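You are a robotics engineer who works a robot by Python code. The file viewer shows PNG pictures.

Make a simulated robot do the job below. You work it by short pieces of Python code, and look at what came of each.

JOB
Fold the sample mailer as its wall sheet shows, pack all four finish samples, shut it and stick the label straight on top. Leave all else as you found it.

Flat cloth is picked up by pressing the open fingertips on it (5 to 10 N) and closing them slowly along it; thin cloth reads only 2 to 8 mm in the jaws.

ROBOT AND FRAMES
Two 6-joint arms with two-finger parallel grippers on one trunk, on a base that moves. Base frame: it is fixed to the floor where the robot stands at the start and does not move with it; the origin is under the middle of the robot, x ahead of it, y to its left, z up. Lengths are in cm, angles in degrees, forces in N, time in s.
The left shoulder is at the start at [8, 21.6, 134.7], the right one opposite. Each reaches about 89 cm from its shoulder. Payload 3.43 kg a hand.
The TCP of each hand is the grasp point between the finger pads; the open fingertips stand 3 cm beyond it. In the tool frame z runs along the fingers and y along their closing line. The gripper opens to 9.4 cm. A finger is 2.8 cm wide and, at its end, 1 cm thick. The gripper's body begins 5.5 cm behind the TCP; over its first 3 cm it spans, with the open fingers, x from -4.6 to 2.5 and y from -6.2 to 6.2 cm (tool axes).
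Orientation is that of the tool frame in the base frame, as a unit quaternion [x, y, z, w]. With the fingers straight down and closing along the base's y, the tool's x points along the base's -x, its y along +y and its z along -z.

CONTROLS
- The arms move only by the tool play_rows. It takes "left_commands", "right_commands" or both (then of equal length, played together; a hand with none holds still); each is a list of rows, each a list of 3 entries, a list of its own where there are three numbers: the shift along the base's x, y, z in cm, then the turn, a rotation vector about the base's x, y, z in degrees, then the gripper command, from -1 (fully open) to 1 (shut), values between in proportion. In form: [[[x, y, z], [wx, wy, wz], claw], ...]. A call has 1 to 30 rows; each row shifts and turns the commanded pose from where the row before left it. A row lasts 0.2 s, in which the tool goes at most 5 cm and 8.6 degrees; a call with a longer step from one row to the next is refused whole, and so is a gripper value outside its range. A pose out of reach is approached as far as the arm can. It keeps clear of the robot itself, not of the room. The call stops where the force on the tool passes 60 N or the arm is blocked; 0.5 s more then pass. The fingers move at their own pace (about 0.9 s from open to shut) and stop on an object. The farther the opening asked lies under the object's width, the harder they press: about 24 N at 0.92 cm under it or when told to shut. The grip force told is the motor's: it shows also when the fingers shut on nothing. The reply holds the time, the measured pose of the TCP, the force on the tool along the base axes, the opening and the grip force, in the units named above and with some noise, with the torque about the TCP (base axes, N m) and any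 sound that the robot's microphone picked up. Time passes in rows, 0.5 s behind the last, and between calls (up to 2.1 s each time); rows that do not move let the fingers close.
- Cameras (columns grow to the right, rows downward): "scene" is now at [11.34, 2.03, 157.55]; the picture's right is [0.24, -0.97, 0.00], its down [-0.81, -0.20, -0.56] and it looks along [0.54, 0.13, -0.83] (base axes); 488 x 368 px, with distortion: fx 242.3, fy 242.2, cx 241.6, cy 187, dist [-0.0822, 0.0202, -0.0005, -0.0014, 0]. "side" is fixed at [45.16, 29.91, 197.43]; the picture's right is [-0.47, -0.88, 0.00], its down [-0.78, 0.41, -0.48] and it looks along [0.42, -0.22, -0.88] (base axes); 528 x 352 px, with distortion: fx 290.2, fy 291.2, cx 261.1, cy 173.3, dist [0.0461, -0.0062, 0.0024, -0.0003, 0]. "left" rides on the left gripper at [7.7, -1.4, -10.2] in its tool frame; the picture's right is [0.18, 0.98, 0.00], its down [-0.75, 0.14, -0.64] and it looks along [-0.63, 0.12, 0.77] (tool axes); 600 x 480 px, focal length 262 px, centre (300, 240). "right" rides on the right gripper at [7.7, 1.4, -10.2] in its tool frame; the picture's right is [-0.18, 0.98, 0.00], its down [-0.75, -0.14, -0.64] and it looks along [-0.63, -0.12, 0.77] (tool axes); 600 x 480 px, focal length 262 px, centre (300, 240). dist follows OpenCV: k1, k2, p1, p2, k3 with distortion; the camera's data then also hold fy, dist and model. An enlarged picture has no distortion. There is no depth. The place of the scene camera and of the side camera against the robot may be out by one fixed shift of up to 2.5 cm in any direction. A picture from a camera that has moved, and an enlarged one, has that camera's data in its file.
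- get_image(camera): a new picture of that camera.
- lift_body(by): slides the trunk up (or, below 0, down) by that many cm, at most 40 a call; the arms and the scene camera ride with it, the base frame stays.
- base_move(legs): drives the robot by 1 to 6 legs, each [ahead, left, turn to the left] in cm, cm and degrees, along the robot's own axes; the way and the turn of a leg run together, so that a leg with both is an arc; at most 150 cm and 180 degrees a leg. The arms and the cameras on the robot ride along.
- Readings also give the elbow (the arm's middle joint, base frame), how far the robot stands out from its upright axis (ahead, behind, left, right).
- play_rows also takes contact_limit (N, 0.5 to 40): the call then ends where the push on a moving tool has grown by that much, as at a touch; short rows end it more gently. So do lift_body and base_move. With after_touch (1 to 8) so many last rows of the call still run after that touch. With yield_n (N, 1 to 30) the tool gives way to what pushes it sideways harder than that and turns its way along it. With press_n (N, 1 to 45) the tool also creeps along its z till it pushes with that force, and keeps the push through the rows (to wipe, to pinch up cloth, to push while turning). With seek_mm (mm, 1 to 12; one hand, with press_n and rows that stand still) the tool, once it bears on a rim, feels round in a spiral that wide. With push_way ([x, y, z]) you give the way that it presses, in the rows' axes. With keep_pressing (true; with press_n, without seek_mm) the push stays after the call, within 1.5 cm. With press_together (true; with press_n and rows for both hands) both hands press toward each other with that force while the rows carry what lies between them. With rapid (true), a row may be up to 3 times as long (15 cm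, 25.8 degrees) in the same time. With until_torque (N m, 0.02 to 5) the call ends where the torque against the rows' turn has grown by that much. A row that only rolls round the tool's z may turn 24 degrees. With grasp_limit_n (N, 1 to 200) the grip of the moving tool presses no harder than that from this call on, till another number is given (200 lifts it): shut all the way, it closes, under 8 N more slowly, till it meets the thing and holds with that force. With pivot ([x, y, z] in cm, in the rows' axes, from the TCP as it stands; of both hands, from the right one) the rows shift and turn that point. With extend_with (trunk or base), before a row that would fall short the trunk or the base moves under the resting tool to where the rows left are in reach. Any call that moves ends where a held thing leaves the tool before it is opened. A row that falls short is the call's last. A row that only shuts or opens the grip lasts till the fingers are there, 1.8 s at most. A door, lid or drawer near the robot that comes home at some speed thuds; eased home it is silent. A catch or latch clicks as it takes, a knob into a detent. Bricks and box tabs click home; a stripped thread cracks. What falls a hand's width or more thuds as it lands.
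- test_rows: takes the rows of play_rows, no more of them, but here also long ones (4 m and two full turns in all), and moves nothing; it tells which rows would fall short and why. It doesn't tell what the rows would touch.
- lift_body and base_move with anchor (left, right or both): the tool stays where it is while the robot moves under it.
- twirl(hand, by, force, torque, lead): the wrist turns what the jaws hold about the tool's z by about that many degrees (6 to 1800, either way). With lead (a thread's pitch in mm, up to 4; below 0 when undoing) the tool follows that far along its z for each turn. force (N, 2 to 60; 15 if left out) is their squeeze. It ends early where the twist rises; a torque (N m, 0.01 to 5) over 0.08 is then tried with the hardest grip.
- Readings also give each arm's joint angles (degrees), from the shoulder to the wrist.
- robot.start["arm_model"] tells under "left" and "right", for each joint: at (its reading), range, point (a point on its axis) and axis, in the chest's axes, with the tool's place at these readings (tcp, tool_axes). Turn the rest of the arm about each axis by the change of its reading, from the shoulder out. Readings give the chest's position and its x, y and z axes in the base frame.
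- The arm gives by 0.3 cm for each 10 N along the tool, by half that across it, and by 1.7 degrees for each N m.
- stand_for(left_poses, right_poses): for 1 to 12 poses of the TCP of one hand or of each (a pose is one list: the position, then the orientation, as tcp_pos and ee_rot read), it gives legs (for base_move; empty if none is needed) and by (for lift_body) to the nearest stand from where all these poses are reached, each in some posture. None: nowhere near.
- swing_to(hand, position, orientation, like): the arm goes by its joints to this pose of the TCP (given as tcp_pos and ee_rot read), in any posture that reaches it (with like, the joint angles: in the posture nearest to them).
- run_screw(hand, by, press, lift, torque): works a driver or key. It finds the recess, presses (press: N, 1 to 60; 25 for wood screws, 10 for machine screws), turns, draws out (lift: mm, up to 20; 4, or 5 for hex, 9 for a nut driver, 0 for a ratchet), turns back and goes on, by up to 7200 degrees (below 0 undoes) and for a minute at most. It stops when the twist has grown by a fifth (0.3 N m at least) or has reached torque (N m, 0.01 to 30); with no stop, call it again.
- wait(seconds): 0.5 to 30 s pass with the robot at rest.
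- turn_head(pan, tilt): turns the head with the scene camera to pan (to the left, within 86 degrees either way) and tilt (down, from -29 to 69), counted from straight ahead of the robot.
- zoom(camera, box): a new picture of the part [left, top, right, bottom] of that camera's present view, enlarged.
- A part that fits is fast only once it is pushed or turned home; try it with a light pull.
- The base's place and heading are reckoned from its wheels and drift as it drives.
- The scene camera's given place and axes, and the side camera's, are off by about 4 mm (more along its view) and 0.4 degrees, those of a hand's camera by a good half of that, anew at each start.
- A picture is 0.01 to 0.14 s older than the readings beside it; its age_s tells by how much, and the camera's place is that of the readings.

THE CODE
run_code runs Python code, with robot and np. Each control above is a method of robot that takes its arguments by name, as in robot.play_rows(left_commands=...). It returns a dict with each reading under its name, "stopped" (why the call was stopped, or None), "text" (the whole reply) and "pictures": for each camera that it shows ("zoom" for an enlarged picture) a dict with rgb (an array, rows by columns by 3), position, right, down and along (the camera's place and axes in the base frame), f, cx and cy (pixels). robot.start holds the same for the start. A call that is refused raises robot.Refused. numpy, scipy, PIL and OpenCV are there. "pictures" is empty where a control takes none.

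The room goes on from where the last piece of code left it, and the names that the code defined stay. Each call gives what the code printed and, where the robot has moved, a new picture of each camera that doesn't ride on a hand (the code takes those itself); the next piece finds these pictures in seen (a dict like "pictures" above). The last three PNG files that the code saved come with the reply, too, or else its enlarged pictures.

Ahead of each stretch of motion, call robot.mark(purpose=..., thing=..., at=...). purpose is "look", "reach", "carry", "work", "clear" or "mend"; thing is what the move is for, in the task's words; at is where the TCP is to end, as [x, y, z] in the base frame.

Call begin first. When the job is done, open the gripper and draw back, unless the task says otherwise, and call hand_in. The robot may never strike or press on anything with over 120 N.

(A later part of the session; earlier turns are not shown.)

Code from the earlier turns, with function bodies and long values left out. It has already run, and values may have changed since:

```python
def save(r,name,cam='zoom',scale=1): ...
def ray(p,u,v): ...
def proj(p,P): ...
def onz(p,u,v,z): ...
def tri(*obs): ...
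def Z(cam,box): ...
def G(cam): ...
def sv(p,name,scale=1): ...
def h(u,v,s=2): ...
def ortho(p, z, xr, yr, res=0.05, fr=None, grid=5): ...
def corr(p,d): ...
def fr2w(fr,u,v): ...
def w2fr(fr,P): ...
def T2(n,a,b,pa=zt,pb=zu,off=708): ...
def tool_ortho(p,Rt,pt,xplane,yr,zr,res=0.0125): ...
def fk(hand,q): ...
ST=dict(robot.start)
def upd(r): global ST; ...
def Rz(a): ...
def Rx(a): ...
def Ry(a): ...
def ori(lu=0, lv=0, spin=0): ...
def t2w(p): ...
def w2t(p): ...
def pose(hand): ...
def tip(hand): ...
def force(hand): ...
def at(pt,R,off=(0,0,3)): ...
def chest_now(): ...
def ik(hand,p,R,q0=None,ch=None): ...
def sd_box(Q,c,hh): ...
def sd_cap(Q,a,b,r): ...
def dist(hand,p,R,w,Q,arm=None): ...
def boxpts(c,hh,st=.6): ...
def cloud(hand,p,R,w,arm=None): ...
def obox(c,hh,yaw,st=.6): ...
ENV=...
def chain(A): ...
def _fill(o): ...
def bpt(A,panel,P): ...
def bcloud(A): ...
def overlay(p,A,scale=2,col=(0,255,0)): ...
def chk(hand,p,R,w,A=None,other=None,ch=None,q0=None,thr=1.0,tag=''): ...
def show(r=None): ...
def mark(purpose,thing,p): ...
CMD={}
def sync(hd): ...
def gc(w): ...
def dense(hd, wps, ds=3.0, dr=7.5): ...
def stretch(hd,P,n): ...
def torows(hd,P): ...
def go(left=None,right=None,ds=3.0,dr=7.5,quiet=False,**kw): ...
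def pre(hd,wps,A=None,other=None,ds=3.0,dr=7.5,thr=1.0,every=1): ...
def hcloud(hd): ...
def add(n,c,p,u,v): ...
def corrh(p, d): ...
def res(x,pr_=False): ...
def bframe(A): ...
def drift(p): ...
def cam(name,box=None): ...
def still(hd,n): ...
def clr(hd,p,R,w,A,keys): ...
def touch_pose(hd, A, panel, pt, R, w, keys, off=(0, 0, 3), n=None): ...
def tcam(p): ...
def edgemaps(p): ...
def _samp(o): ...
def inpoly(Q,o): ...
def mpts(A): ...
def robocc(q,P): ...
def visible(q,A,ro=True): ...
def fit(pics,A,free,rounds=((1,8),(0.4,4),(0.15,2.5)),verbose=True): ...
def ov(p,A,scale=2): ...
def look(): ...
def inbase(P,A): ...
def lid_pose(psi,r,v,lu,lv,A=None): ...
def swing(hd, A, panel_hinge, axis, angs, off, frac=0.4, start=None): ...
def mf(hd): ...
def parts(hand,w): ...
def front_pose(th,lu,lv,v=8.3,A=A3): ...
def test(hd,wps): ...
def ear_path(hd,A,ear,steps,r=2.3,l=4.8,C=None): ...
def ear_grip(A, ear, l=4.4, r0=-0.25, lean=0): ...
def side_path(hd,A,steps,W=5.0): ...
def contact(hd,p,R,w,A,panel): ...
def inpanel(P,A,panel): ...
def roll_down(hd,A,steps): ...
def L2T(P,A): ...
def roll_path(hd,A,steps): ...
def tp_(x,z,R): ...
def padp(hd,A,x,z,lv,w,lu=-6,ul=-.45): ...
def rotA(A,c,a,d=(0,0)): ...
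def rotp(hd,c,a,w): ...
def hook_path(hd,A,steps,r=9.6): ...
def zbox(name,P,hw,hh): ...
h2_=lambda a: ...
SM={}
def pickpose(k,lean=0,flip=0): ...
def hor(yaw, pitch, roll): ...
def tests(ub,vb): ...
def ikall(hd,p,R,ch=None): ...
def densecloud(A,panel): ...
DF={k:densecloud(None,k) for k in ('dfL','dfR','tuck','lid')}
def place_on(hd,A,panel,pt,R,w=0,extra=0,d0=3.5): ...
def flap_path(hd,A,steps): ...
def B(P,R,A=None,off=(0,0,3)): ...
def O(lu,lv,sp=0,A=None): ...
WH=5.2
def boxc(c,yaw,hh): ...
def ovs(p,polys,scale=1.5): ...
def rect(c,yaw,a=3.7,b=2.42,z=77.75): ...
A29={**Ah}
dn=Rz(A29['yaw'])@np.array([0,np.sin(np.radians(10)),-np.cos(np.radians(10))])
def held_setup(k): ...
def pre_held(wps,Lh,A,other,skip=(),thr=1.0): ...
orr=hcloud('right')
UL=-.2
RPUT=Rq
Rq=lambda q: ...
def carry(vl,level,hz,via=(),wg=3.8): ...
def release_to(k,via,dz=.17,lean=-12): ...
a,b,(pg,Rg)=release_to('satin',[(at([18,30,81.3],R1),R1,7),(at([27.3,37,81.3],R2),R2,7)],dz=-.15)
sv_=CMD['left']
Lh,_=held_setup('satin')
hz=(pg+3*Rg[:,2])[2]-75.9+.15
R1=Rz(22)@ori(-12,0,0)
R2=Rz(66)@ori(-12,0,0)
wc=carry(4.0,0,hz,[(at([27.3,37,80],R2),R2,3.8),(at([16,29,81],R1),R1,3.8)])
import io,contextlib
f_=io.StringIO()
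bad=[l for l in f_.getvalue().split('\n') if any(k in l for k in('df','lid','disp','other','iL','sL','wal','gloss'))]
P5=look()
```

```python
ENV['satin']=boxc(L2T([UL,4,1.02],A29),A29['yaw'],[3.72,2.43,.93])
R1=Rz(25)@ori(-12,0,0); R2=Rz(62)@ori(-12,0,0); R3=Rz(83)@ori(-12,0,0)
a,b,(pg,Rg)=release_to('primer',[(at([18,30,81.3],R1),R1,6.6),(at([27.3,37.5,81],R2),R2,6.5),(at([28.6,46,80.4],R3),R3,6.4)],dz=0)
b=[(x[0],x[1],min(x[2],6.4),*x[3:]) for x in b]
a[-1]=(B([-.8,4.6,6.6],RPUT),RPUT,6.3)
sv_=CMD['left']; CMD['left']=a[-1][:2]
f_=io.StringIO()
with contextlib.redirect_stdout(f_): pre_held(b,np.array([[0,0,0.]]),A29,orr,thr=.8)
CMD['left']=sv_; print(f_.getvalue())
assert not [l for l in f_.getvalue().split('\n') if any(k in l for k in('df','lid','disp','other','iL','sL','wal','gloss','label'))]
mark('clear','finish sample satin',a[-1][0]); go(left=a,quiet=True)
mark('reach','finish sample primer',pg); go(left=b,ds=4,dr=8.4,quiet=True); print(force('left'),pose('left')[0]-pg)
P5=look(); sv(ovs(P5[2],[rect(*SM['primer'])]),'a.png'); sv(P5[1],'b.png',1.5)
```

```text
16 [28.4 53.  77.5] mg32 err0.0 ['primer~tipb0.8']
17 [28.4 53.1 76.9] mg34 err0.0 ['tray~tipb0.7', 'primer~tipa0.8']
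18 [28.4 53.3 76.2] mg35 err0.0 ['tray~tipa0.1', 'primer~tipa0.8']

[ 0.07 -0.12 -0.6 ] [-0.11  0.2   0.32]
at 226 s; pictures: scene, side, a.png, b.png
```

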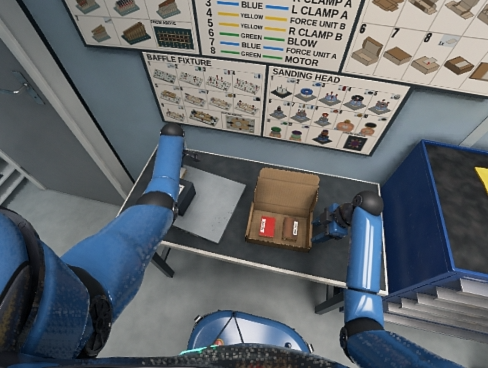

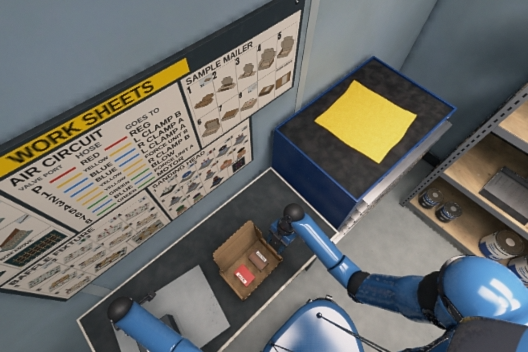

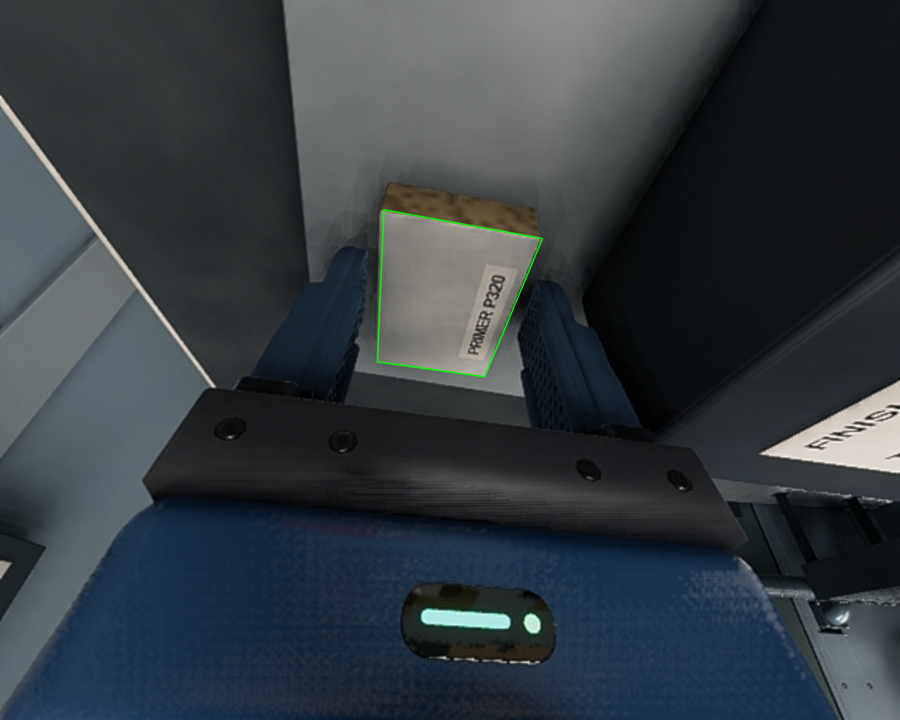

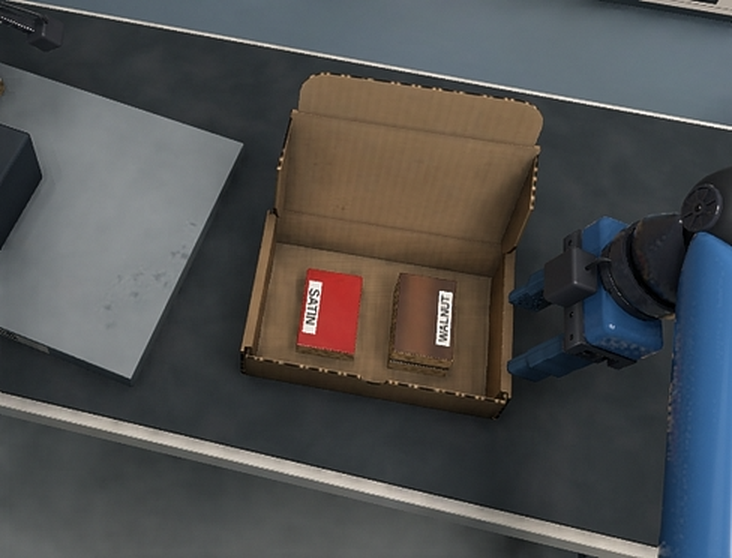

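```python
go(left=[(pg,Rg,3.8)],quiet=True); print(ST['left_width'],ST['left_grip_force'])
assert 4.5<ST['left_width']<5.2
Lh,_=held_setup('primer'); hz=(pg+3*Rg[:,2])[2]-75.9+.15
R1=Rz(22)@ori(-12,0,0); R2=Rz(64)@ori(-12,0,0)
wc=carry(4.0,1,hz,[(at([28.3,45.5,79.3],R3),R3,3.8),(at([26.8,36.5,80.3],R2),R2,3.8),(at([16,29,81],R1),R1,3.8)])
wc[-4]=(B([-.9,6.2,7.3],RPUT),RPUT,3.8)
f_=io.StringIO()
with contextlib.redirect_stdout(f_): pre_held(wc,Lh,A29,orr,skip=('primer',),thr=.8)
print(f_.getvalue())
assert not [l for l in f_.getvalue().split('\n') if any(k in l for k in('df','lid','disp','other','iL','sL','wal','gloss','label'))]
mark('carry','finish sample primer',wc[-1][0])
r=go(left=wc,ds=4,dr=8.4)
P5=look(); sv(ovs(P5[2],[rect(L2T([UL,4,0],A29),A29['yaw'],z=77.6)]),'a.png')
Ah=fit(P5,A29,dict(u=.2,v=.2,yaw=.8,back=3,lid=3,dfR=4,dfL=4,front=3,tuck=4)); sv(ov(P5[0],Ah),'b.png')
```

```text
4.91 23.2
18 [14.1 12.7 76.8] mg22 err0.0 ['satin~load0.5', 'satin~tipa0.8']
19 [14.1 12.7 76.5] mg22 err0.0 ['satin~load0.2', 'satin~tipb0.5']
20 [14.1 12.7 76.2] mg23 err0.0 ['satin~load0.2', 'satin~tipb0.2']

left tcp [13.34 12.83 79.4 ] tip [13.96 12.86 76.47] lean [-12.   -0.6] F [-0.18  0.97  0.  ] T [-0.01 -0.01 -0.03] w 4.91 g 24.1 q [-27.1, 7.2, 0.0, 96.0, -6.0, -92.7, 29.3]
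right tcp [13.8  -4.2  81.55] tip [13.74 -3.08 78.77] lean [  1.1 -21.9] F [-0.5  -1.22  9.6 ] T [ 0.19  0.04 -0.01] w 5.15 g 0.0 q [-0.8, 8.8, 0.0, 96.1, 22.7, -104.5, -86.5]
chest [-34.66   9.1  131.28] t 231.1
>> left joints allow a turn about the tool's z of: [200.0, -140.0]
left meas-cmd [-0.12  0.19  0.28] [-0.01 -0.07 -0.21]
{'u': 14.46, 'v': 8.79, 'yaw': 3.06, 'back': 83.81, 'tilt': 0, 'lid': -1.56, 'dfL': 87.89, 'dz': 0, 'ebL': 90, 'front': 83.53, 'efL': 90, 'efR': 90, 'ebR': 90, 'oR': 89.5, 'sR': 88, 'iR': 92, 'oL': 90, 'sL': 88, 'iL': 92, 'dfR': 87.79, 'tuck': 2.39} cost 0.41
at 231 s; pictures: scene, side, a.png, b.png
```

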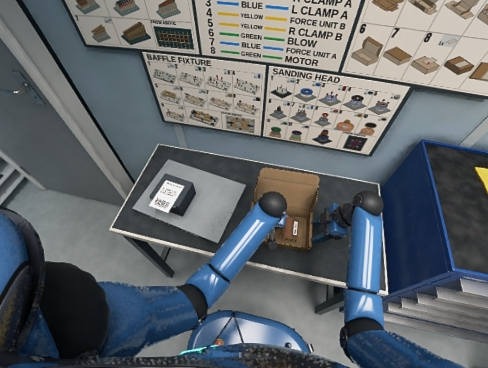

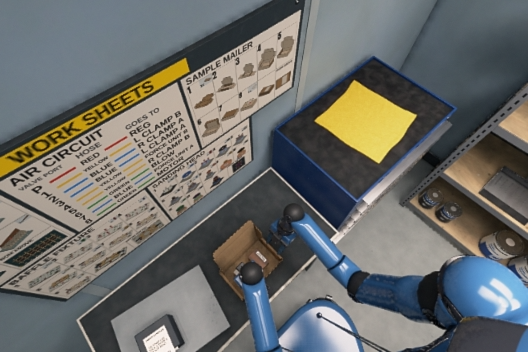

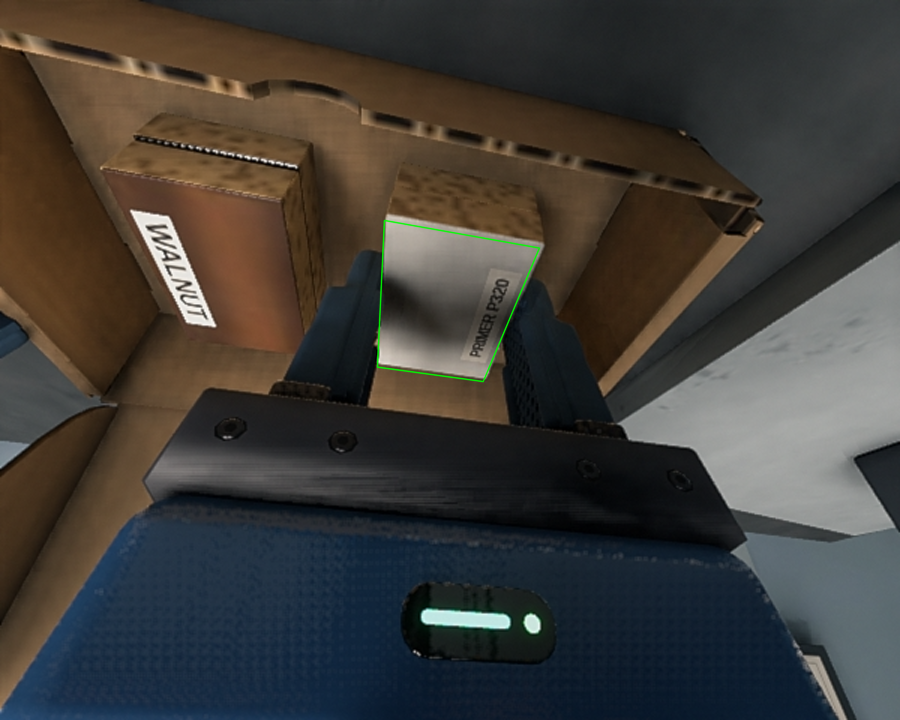

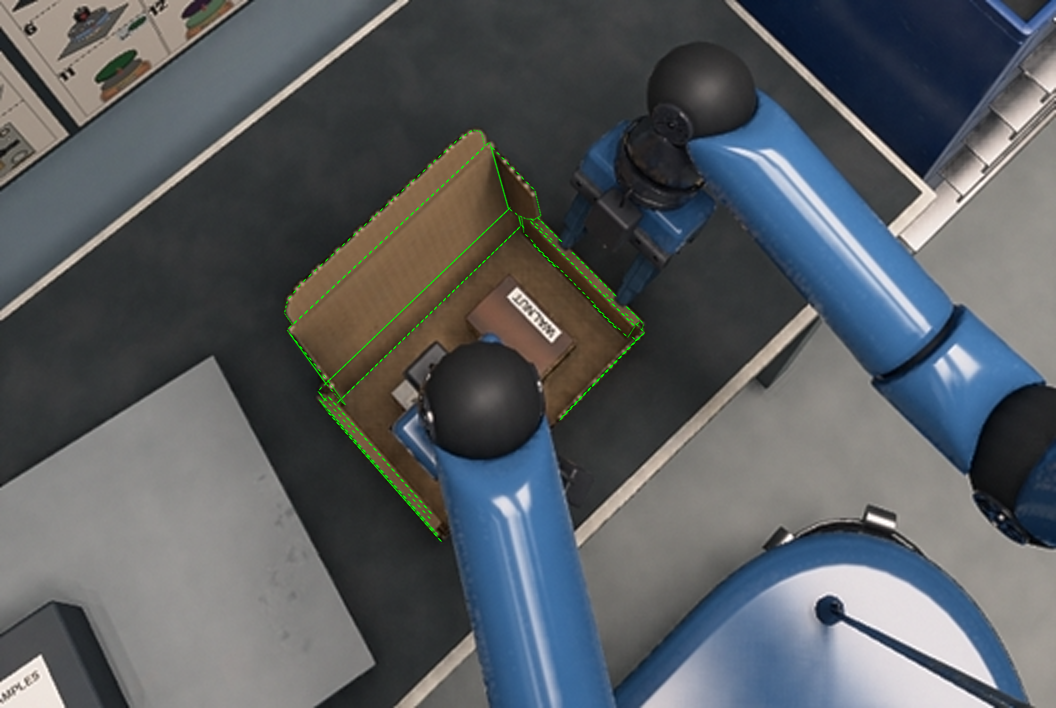

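```python
A30={**Ah,'tuck':0,'u':14.48,'v':8.76,'yaw':3.1}; A25=A30
ENV['primer']=boxc(L2T([UL,4,2.9],A29),A29['yaw'],[3.72,2.43,.93])
WL=7.0; OFB=np.array([0,-(WL/2+.45),3])
def tuck_pose(A,r,lu,extra=0,vl=0):
    R=Rz(A['yaw'])@ori(lu,0,-90); P=bpt(A,'tuck',[25.25+r,vl,0]); nn=bpt(A,'tuck',[25.25+r,vl,-1])-P; nn/=np.linalg.norm(nn); Q=bpt(A,'tuck',DF['tuck']); d=4.
    for _ in range(300):
        D=dist('left',at(P+nn*d,R,OFB),R,WL,Q); c=min(D['tipb'],D['finb'])-.09
        if c<.01 or d<-2: break
        d-=max(c*.8,.01)
    return (at(P+nn*(d-extra),R,OFB),R,WL)
sa=[(83.8,-9,0,3.1,-20),(83.8,-1.5,0,3.1,-20),(88,4,2,3.1,-20),(90,13,3,3.2,-20),(90,24,3,3.3,-21),(90,35,2,3.4,-22),(90,46,2,3.5,-24),(89,57,2,3.6,-26),(89,67,2,3.65,-27)]
orr=hcloud('right'); TA=[]
for bk,ld,tk,r_,lu in sa:
    Ab={**A30,'back':bk,'lid':ld,'tuck':tk}; w_=tuck_pose(Ab,r_,lu); TA.append(w_); c_=contact('left',*w_,Ab,'tuck')
    chk('left',*w_,Ab if ld>-5 else A30,orr,tag='%d tip%s %s r%.1f'%(bk+ld,inbase(w_[0]+w_[1]@OFB,A30).round(1),c_[1],c_[2][0]-25.25),thr=1.2)
p,R=CMD['left']; p=p-[0,0,.03]
a=[(p,R,6.2),(p,R,6.2),(p+[0,0,1.5],R,6.2),(B([-.9,4,7.5],R),R,6.4)]
R1=O(-19,0,-35); R2=O(-22,0,-72); R3=TA[0][1]
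b=[(B([-1.2,3,15],R1),R1,WL),(B([1.5,1.2,23.5],R2),R2,WL),(B([7,0,25.3],R3,off=OFB),R3,WL),(B([11.8,0,24.2],R3,off=OFB),R3,WL),(TA[0][0],R3,WL)]
sv_=CMD['left']; CMD['left']=a[-1][:2]; pre('left',b,A30,orr,thr=1.5,ds=4,dr=8.4); CMD['left']=sv_
```

```text
74 tip[14.   0.  20.3] finb r4.8 left q [ -23   38   81   -9 -101  -67] err0.0 mg14 
82 tip[11.  -0.  21.2] tipb r4.8 left q [ -24   35   89   -9 -105  -67] err0.0 mg10 tuck:tipb0.1,finb0.6
92 tip[ 7.3  0.  21.7] tipb r4.8 left q [ -26   31   97  -10 -110  -66] err0.0 mg5 tuck:tipb0.1,finb0.8
103 tip[ 3.6  0.  21.4] tipb r4.8 left q [ -29   26  104  -11 -113  -64] err0.0 mg2 tuck:tipb0.1,finb1.1
114 tip[ 0.4 -0.  20.6] tipb r3.6 left q [ -31   22  110  -13 -114  -63] err0.0 mg1 tuck:tipb0.1
125 tip[-2.4 -0.  19.2] tipb r3.6 left q [ -34   17  114  -14 -113  -61] err0.0 mg2 tuck:tipb0.1
136 tip[-4.9 -0.  17.2] tipb r3.6 left q [ -37   12  118  -16 -110  -58] err0.0 mg5 tuck:tipb0.1
146 tip[-6.8  0.  15. ] tipb r4.0 left q [ -39    7  119  -18 -106  -56] err0.0 mg9 tuck:tipb0.2
156 tip[-8.3  0.  12.5] tipb r4.0 left q [ -41    3  119  -19 -101  -53] err0.0 mg14 tuck:tipb0.1
0 left q [ -28    8  106   -7 -103   22] err0.0 mg12 
1 left q [ -29    8  108   -9 -104   15] err0.0 mg11 
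2 left q [ -30    8  111   -9 -106    8] err0.0 mg9 
3 left q [ -30    9  113  -10 -107    1] err0.0 mg8 
4 left q [ -31    9  115  -11 -108   -6] err0.0 mg7 
5 left q [ -31   11  116  -12 -110  -14] err0.0 mg5 
6 left q [ -32   13  117  -12 -112  -22] err0.0 mg3 
7 left q [ -32   15  117  -13 -114  -30] err0.0 mg1 
8 left q [ -32   17  117  -14 -116  -38] err0.0 mg-1 
9 left q [ -32   19  118  -14 -118  -46] err0.0 mg-3 
10 left q [ -30   24  112  -13 -117  -53] err0.0 mg-2 
11 left q [ -28   29  106  -12 -117  -60] err0.0 mg-2 
12 left q [ -26   34  100  -11 -115  -67] err0.0 mg-0 
13 left q [ -25   36   94  -10 -112  -67] err0.0 mg3 
14 left q [ -24   38   88   -9 -108  -67] err0.0 mg7 
15 left q [ -23   38   85   -9 -105  -67] err0.0 mg10 
16 left q [ -23   38   81   -9 -101  -67] err0.0 mg14
at 231 s; pictures: none, as the robot has not moved
```

```python
sa=[(83.8,-8,0,3.3,-26),(83.8,-1.5,0,3.3,-27),(88,4,2,3.3,-28),(90,13,3,3.3,-30),(90,24,3,3.35,-31),(90,35,2,3.4,-31),(90,46,2,3.5,-31),(89,57,2,3.6,-30),(89,67,2,3.65,-29)]
TA=[]
for bk,ld,tk,r_,lu in sa:
    Ab={**A30,'back':bk,'lid':ld,'tuck':tk}; w_=tuck_pose(Ab,r_,lu); TA.append(w_); c_=contact('left',*w_,Ab,'tuck')
    chk('left',*w_,Ab if ld>-5 else A30,orr,tag='%d tip%s %s r%.1f'%(bk+ld,inbase(w_[0]+w_[1]@OFB,A30).round(1),c_[1],c_[2][0]-25.25),thr=1.2)
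R1=O(-26,0,-35); R2=O(-33,0,-70); R3=O(-31,0,-90)
b=[(B([-1.0,3,15],R1),R1,WL),(B([3.2,1.2,24],R2),R2,WL),(B([7,0,24.9],R3,off=OFB),R3,WL),(B([12.4,0,23.9],TA[0][1],off=OFB),TA[0][1],WL),(TA[0][0],TA[0][1],WL)]
sv_=CMD['left']; CMD['left']=a[-1][:2]; pre('left',b,A30,orr,thr=1.5,ds=4,dr=8.4); CMD['left']=sv_
test('left',a+b+TA[1:])
```

```text
75 tip[13.9  0.  20.6] finb r4.8 left q [-24  35  87 -12 -98 -67] err0.0 mg17 
82 tip[11.2  0.  21.4] tipb r4.8 left q [ -26   31   94  -13 -101  -66] err0.0 mg14 tuck:tipb0.1,finb0.6
92 tip[ 7.5 -0.  21.9] tipb r4.8 left q [ -28   27  103  -15 -105  -66] err0.0 mg10 tuck:tipb0.1,finb0.9
103 tip[ 3.8  0.  21.6] tipb r4.8 left q [ -31   21  111  -17 -106  -64] err0.0 mg9 tuck:tipb0.1,finb1.1
114 tip[ 0.5 -0.  20.6] tipb r4.8 left q [ -34   17  116  -19 -106  -62] err0.0 mg9 tuck:tipb0.1
125 tip[-2.4 -0.  19.2] tipb r3.6 left q [ -37   12  119  -20 -106  -60] err0.0 mg9 tuck:tipb0.1
136 tip[-4.9  0.  17.2] tipb r3.6 left q [ -39    8  121  -21 -104  -57] err0.0 mg11 tuck:tipb0.1
146 tip[-6.8  0.  15.1] tipb r4.0 left q [ -41    5  121  -21 -102  -55] err0.0 mg13 tuck:tipb0.2
156 tip[-8.3  0.  12.5] tipb r4.0 left q [ -42    2  120  -20 -100  -52] err0.0 mg15 tuck:tipb0.1
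0 left q [ -29    7  107   -9 -102   23] err0.0 mg13 
1 left q [ -30    7  109  -11 -102   16] err0.0 mg13 
2 left q [ -31    6  112  -13 -102    9] err0.0 mg13 
3 left q [ -32    6  115  -14 -102    2] err0.0 mg13 
4 left q [ -33    5  118  -15 -101   -4] err0.0 mg14 
5 left q [ -34    7  119  -17 -103  -12] err0.0 mg12 
6 left q [ -34    9  119  -18 -104  -20] err0.0 mg11 
7 left q [ -34   11  120  -19 -105  -28] err0.0 mg10 
8 left q [ -34   13  120  -20 -106  -36] err0.0 mg9 
9 left q [ -34   15  120  -20 -107  -44] err0.0 mg8 
10 left q [ -32   19  116  -19 -107  -52] err0.0 mg8 
11 left q [ -31   23  112  -18 -107  -59] err0.0 mg8 
12 left q [ -29   27  107  -17 -107  -67] err0.0 mg8 
13 left q [ -27   31  100  -14 -106  -67] err0.0 mg9 tuck:tipb1.2
14 left q [ -25   35   92  -12 -104  -67] err0.0 mg11 
15 left q [-24  35  87 -12 -98 -67] err0.0 mg17 
every row is in reach
at 231 s; pictures: scene, side
```

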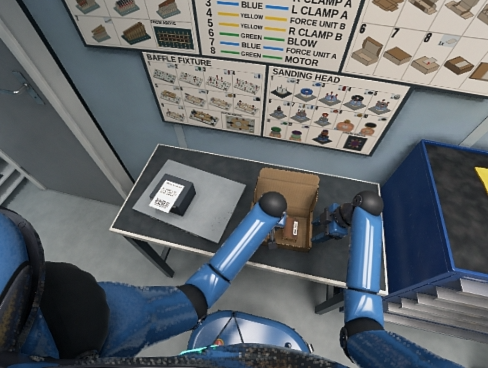

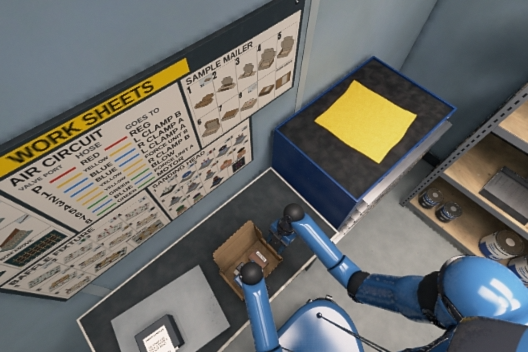

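```python
mark('clear','finish sample primer',a[-1][0]); go(left=a,quiet=True)
pr,Rr=CMD['right']
mark('reach','sample mailer',b[-1][0]); r=go(left=b,right=[(pr+dn*.5,Rr,WH)],ds=4,dr=8.4)
sync('left')
P5=look(); Ah=fit(P5,A30,dict(u=.2,v=.2,yaw=.8,back=3,lid=3,dfR=4,dfL=4,front=3)); sv(ov(P5[0],Ah),'b.png'); sv(ov(P5[2],Ah,1.5),'a.png'); sv(ov(P5[3],Ah,1.5),'c.png')
p,R=pose('right'); print([inbase(p+R@np.array([-1.4,b_,3]),Ah) for b_ in (3,-3)])
```

```text
left tcp [30.41  9.89 98.94] tip [31.73  9.96 96.25] lean [-26.1  -1.4] F [ 0.24  0.56 -0.1 ] T [ 0.02 -0.01  0.02] w 7.04 g 0.2 q [-23.8, 34.8, 0.0, 87.4, -11.5, -98.4, -67.7]
right tcp [13.81 -4.18 81.52] tip [13.76 -3.05 78.74] lean [  1.1 -22.1] F [-2.46 -4.65 18.9 ] T [0.25 0.1  0.07] w 5.15 g 0.1 q [-0.8, 8.9, 0.0, 95.8, 22.8, -104.4, -86.6]
chest [-34.79   9.12 131.19] t 238.0
>> left joints allow a turn about the tool's z of: [100.0, -240.0]
>> right joints allow a turn about the tool's z of: [250.0, -80.0]
left meas-cmd [-0.08  0.27  0.31] [ 0.21 -0.17 -0.64]
right meas-cmd [ 0.08 -0.17  1.03] [ 0.14 -0.16 -0.21]
{'u': 14.7, 'v': 8.78, 'yaw': 3.26, 'back': 84.42, 'tilt': 0, 'lid': -0.69, 'dfL': 85.06, 'dz': 0, 'ebL': 90, 'front': 80.83, 'efL': 90, 'efR': 90, 'ebR': 90, 'oR': 89.5, 'sR': 88, 'iR': 92, 'oL': 90, 'sL': 88, 'iL': 92, 'dfR': 93.7, 'tuck': 0} cost 0.48
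[array([ -4.65, -10.56,   5.52]), array([  1.41, -10.59,   5.54])]
at 238 s; pictures: scene, side, b.png, a.png, c.png
```

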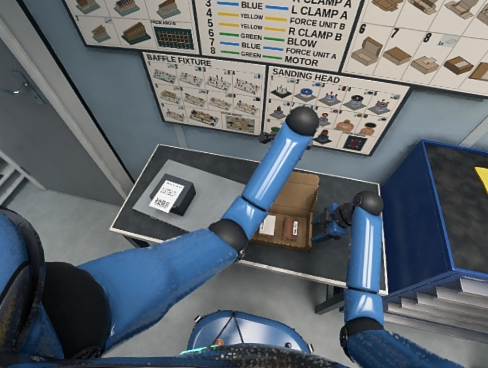

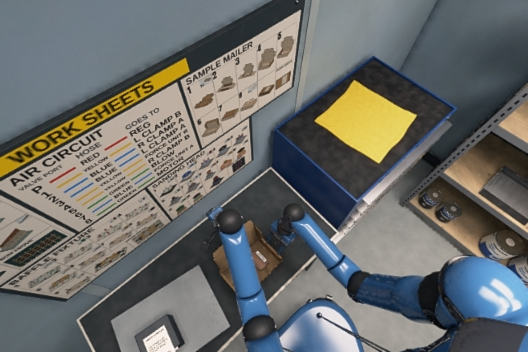

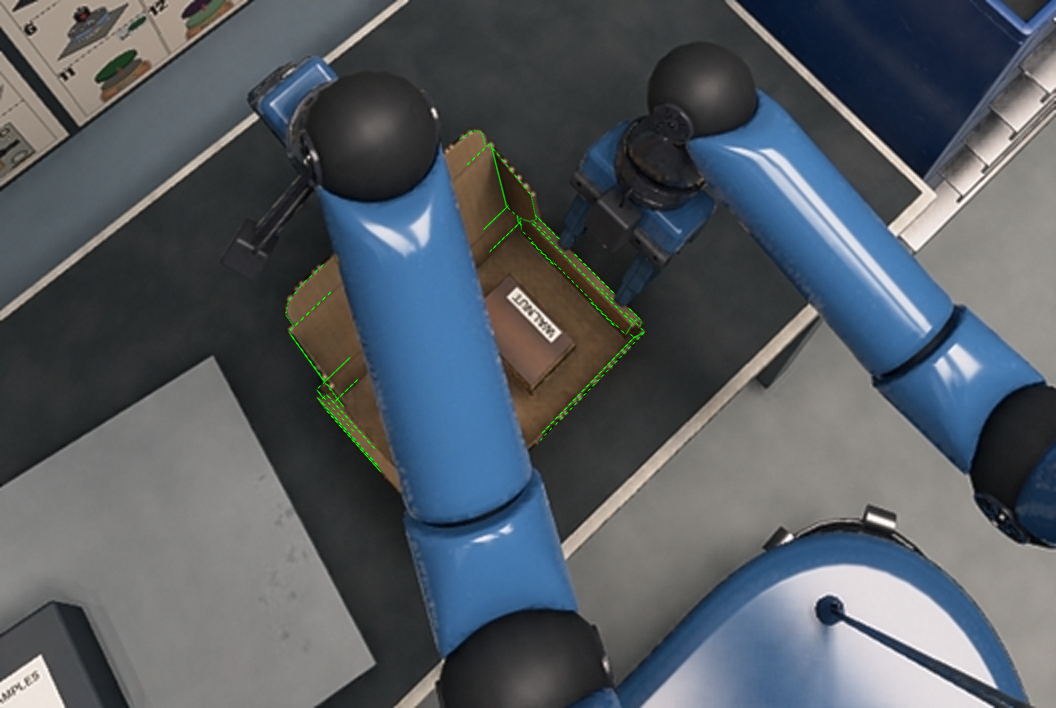

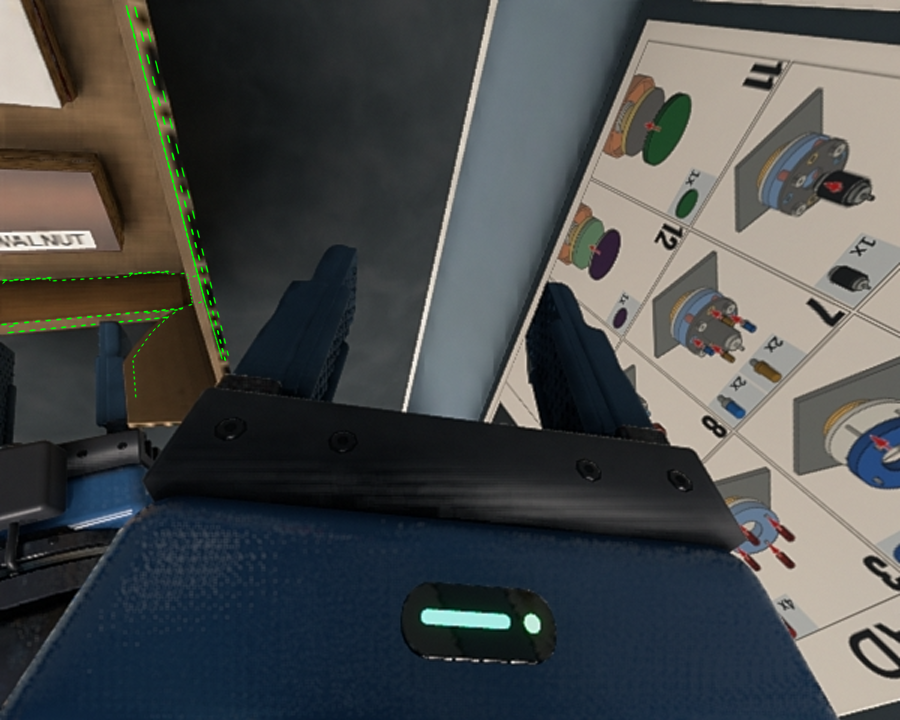

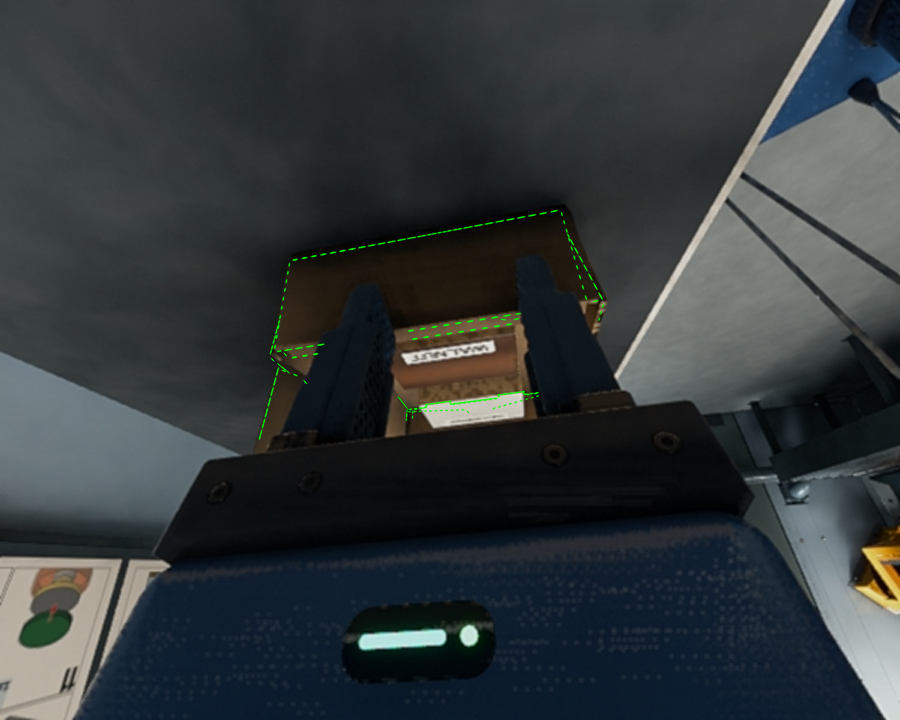

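```python
mark('work','sample mailer',TA[-1][0])
ww=[(*t,1.7) for t in TA[1:7]]
r=go(left=ww+[ww[-1]]*2); print(mf('left'),mf('right'))
P5=look(); Ah=fit(P5,{**A30,'back':90,'lid':46,'tuck':2},dict(u=.2,v=.2,yaw=.8,back=3,lid=6,dfR=4,dfL=4,front=3,tuck=6)); sv(ov(P5[0],Ah),'b.png'); sv(ov(P5[2],Ah,1.5),'a.png'); sv(ov(P5[3],Ah,1.5),'c.png')
```

```text
left tcp [11.59  8.44 95.39] tip [13.12  8.52 92.81] lean [-30.8  -1.8] F [0.99 0.69 1.4 ] T [ 0.04 -0.04 -0.08] w 6.99 g 0.0 q [-39.3, 8.1, 0.0, 120.7, -20.8, -104.1, -56.8]
right tcp [13.81 -4.17 81.52] tip [13.76 -3.04 78.74] lean [  1.1 -22.1] F [-3.08 -5.95 17.8 ] T [0.29 0.15 0.03] w 5.15 g 0.0 q [-0.8, 8.9, 0.0, 95.8, 22.8, -104.4, -86.6]
chest [-34.78   9.14 131.19] t 241.5
>> left joints allow a turn about the tool's z of: [110.0, -220.0]
left meas-cmd [ 0.14 -0.16 -0.07] [-0.3   0.17  0.34]
[1.59 0.19 0.51] [-1.59 -4.72 18.33]
{'u': 14.48, 'v': 8.75, 'yaw': 2.82, 'back': 91.79, 'tilt': 0, 'lid': 44.49, 'dfL': 84.49, 'dz': 0, 'ebL': 90, 'front': 84.22, 'efL': 90, 'efR': 90, 'ebR': 90, 'oR': 89.5, 'sR': 88, 'iR': 92, 'oL': 90, 'sL': 88, 'iL': 92, 'dfR': 88.27, 'tuck': 2.9} cost 0.39
at 242 s; pictures: scene, side, b.png, a.png, c.png
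```

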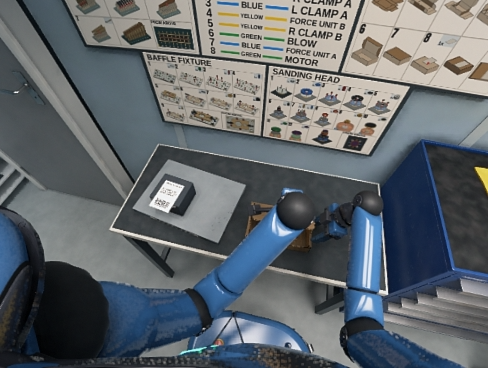

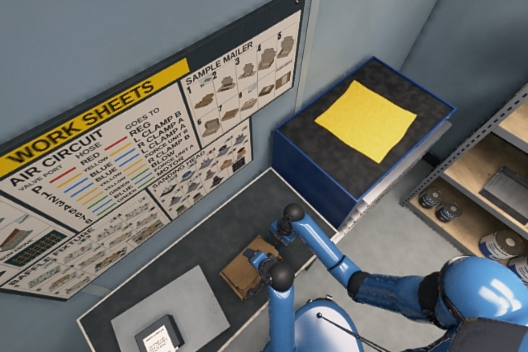

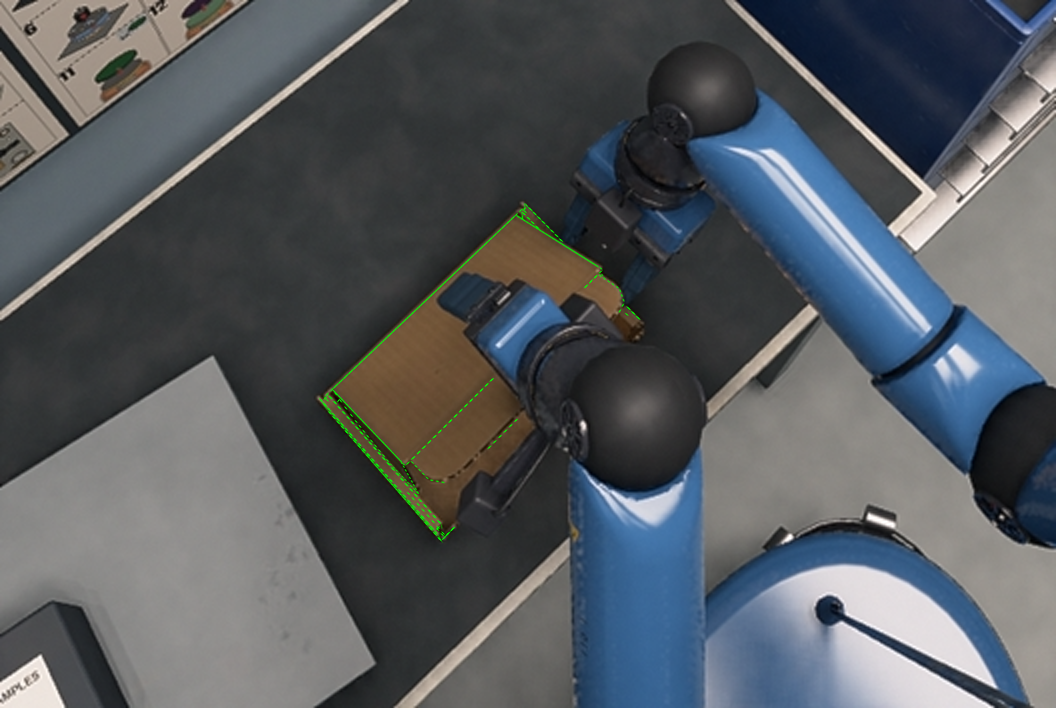

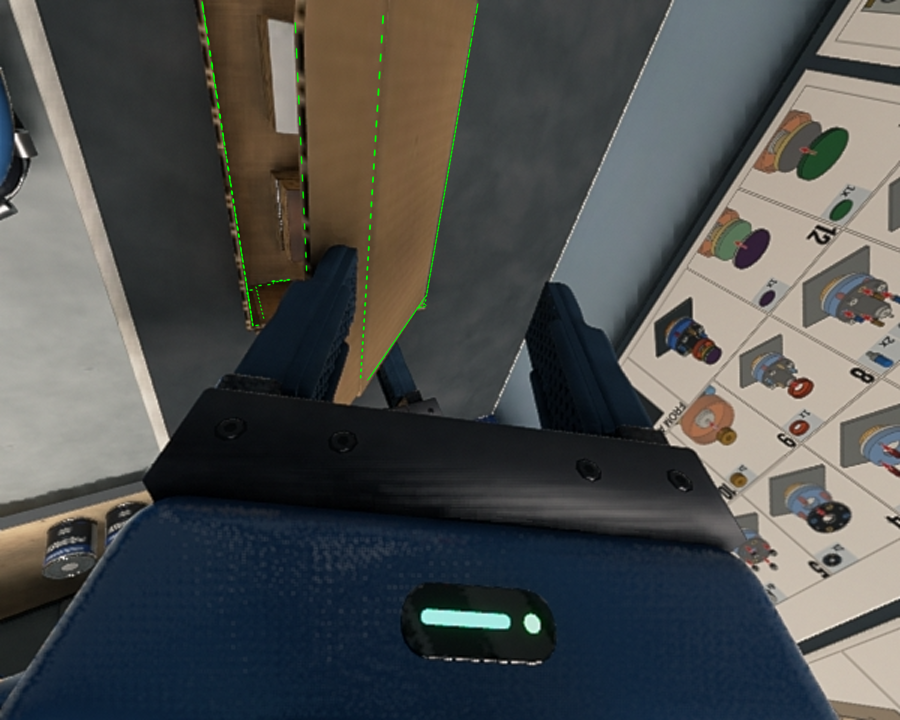

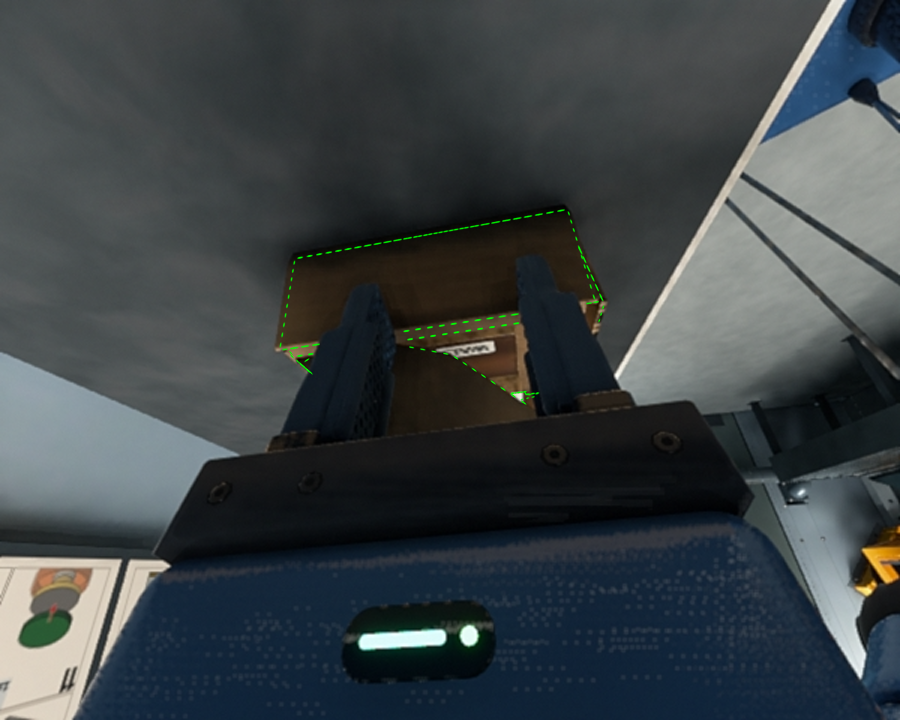

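```python
sv(zbox('side',L2T([2,10,6],Ah),18,12),'a.png',1.5); sv(zbox('scene',L2T([0,9,7],Ah),24,18),'b.png',1.5); sv(cam('right',[170,160,410,300]),'c.png',1.3)
A31={**Ah,'yaw':3.0}; A25=A31
def lid_on_wall(A,tk):
    # lid angle at which the tuck's inner face rests on the front wall's top edge
    F=bpt(A,'front',[-12,5,0]); best=None
    for ld in np.arange(92,55,-.1):
        Ab={**A,'lid':ld,'tuck':tk}; q=inpanel(F,Ab,'tuck')
        if q[2]>.17 or q[0]>30: return ld,q[0]-25.25
    return None
for tk in (0,10,20,30,40,50,60,65,70,75,80,85,90):
    print(tk,[np.round(lid_on_wall({**A31,'front':f,'back':b_},tk),1).tolist() for f,b_ in ((84,86),(86,89),(90,91))])
```

```text
0 [[92.0, 1.3], [90.7, 0.8], [88.6, 0.3]]
10 [[92.0, 1.4], [90.1, 0.9], [88.4, 0.3]]
20 [[91.9, 1.4], [89.5, 0.9], [88.2, 0.3]]
30 [[90.7, 1.6], [88.7, 1.0], [87.9, 0.4]]
40 [[89.4, 1.8], [87.8, 1.2], [87.5, 0.5]]
50 [[87.7, 2.1], [86.6, 1.4], [87.0, 0.6]]
60 [[85.4, 2.5], [84.8, 1.8], [86.2, 0.8]]
65 [[83.9, 2.8], [83.7, 2.0], [85.6, 0.9]]
70 [[82.0, 3.2], [82.2, 2.3], [84.7, 1.1]]
75 [[79.6, 3.8], [80.2, 2.8], [83.6, 1.4]]
80 [[76.7, 4.4], [77.6, 3.4], [81.8, 1.8]]
85 [[75.2, 4.8], [74.2, 4.1], [79.0, 2.4]]
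90 [[75.1, 4.8], [71.5, 4.8], [74.9, 3.3]]
at 242 s; pictures: a.png, b.png, c.png
```

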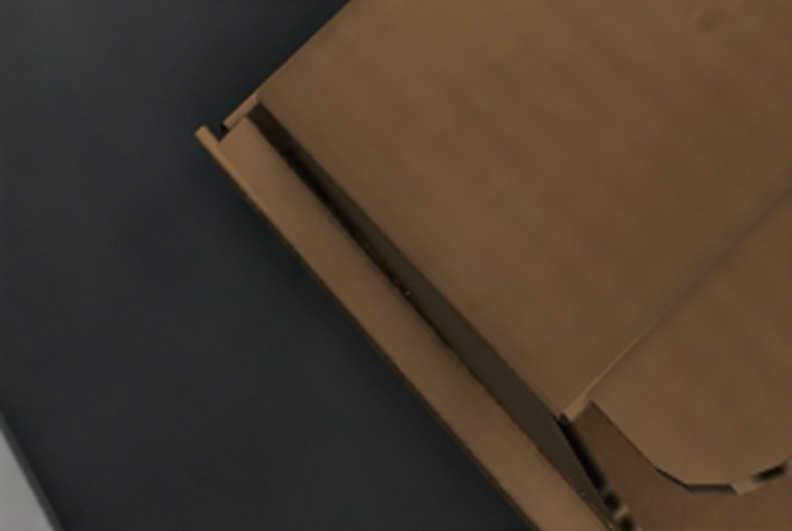

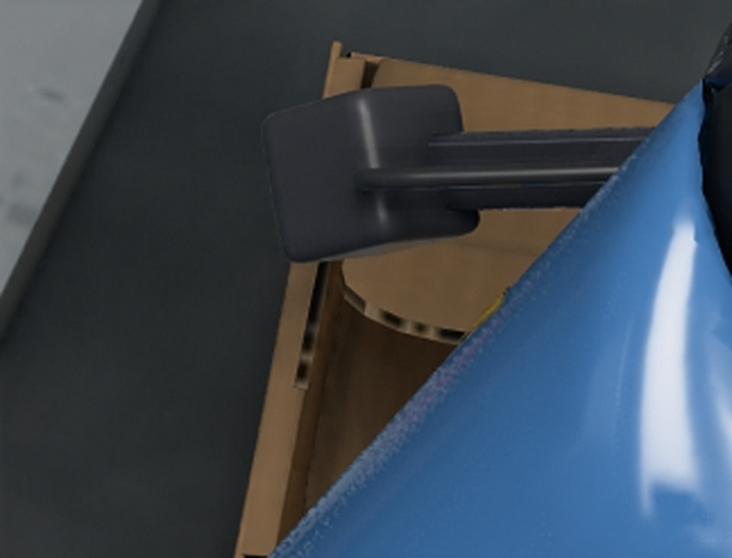

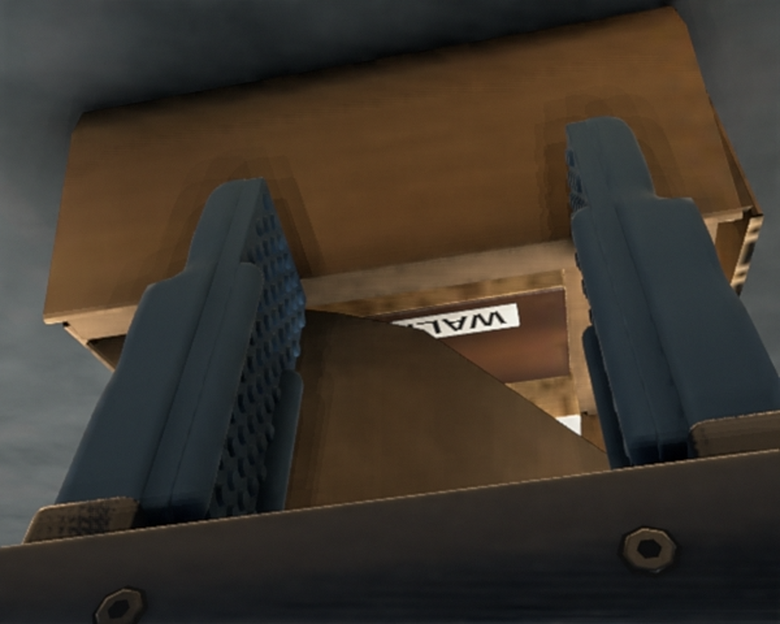

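```python
A32={**A31,'front':86,'back':90}
TB=[]; SB=[]
for ld,tk,r_,lu in [(56,2,3.6,-30),(66,2,3.65,-29),(77,2,3.7,-29),(87,1,3.75,-29),(None,8,3.75,-29),(None,20,3.75,-29),(None,33,3.75,-29),(None,46,3.75,-29),(None,57,3.75,-29),(None,66,3.75,-28)]:
    if ld is None: ld=lid_on_wall(A32,tk)[0]
    Ab={**A32,'lid':ld,'tuck':tk}; w_=tuck_pose(Ab,r_,lu); TB.append(w_); c_=contact('left',*w_,Ab,'tuck')
    chk('left',*w_,Ab,orr,tag='%.0f/%d tip%s %s r%.1f'%(90+ld,tk,inbase(w_[0]+w_[1]@OFB,A32).round(1),c_[1],c_[2][0]-25.25),thr=1.2)
assert all(np.linalg.norm(TB[i][0]-TB[i+1][0])<3.6 for i in range(len(TB)-1)) and np.linalg.norm(TB[0][0]-CMD['left'][0])<3.6
mark('work','sample mailer',TB[-1][0])
ww=[(*t,1.7) for t in TB[:4]]+[(*t,.45) for t in TB[4:]]
r=go(left=ww+[ww[-1]]*2); print(mf('left'),mf('right'))
P5=look(); Ah=fit(P5,{**A32,'lid':82,'tuck':62},dict(u=.3,v=.2,yaw=1.5,back=3,lid=6,front=5,tuck=20)); sv(ov(P5[0],Ah),'b.png'); sv(ov(P5[2],Ah,1.5),'a.png'); sv(ov(P5[3],Ah,1.5),'c.png')
```

```text
146/2 tip[-6.9 -0.  15.1] tipb r4.0 left q [ -41    5  121  -21 -102  -55] err0.0 mg13 tuck:tipb0.2
156/2 tip[-8.4 -0.  12.5] tipb r4.0 left q [ -42    2  120  -20 -100  -52] err0.0 mg15 tuck:tipb0.1
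167/2 tip[-9.6  0.   9.4] tipb r4.0 left q [-44  -1 117 -21 -95 -49] err0.0 mg20 tuck:tipb0.1
177/1 tip[-10.1   0.    6.5] tipb r4.0 left q [-44  -3 114 -21 -90 -47] err0.0 mg25 tuck:tipb0.1
179/8 tip[-10.1   0.    5.3] tipb r4.0 left q [-44  -4 112 -21 -88 -46] err0.0 mg27 tuck:tipb0.1
179/20 tip[-10.   -0.    4.7] tipb r4.0 left q [-44  -4 111 -21 -87 -45] err0.0 mg28 tuck:tipb0.1
178/33 tip[-9.6  0.   4.1] tipb r3.6 left q [-44  -3 110 -21 -86 -45] err0.0 mg29 tuck:tipb0.1
177/46 tip[-9.2 -0.   3.8] tipb r3.2 left q [-43  -3 109 -21 -85 -46] err0.0 mg30 tuck:tipb0.1
175/57 tip[-8.8  0.   3.8] tipb r3.2 left q [-43  -3 109 -20 -85 -46] err0.0 mg30 tuck:tipb0.2
173/66 tip[-8.5 -0.   4. ] tipb r3.2 left q [-42  -2 108 -19 -86 -47] err0.0 mg29 front:tipb1.1 | lid:tipa1.0 | tuck:tipb0.2
left tcp [ 7.89  8.25 82.15] tip [ 9.26  8.31 79.48] lean [-27.   -1.1] F [-10.51  -2.2    4.2 ] T [-0.07  0.52  0.04] w 7.21 g 3.4 q [-42.1, -1.8, 0.0, 108.3, -18.4, -86.7, -46.9]
right tcp [13.87 -4.14 81.51] tip [13.83 -3.   78.73] lean [  0.9 -22.2] F [ 1.45 -2.51 17.4 ] T [ 0.35  0.19 -0.12] w 5.15 g 0.1 q [-0.8, 8.9, 0.0, 95.6, 22.9, -104.1, -86.5]
chest [-34.95   9.16 131.3 ] t 246.0
>> left joints allow a turn about the tool's z of: [120.0, -210.0]
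left meas-cmd [-0.29 -0.17 -0.06] [-0.54  0.92  0.09]
[-10.49  -1.99   3.36] [ 1.29 -2.15 17.88]
{'u': 14.78, 'v': 8.77, 'yaw': 2.59, 'back': 91.18, 'tilt': 0, 'lid': 87.69, 'dfL': 84.49, 'dz': 0, 'ebL': 90, 'front': 83.3, 'efL': 90, 'efR': 90, 'ebR': 90, 'oR': 89.5, 'sR': 88, 'iR': 92, 'oL': 90, 'sL': 88, 'iL': 92, 'dfR': 88.27, 'tuck': 37.48} cost 0.35
at 246 s; pictures: scene, side, b.png, a.png, c.png
```

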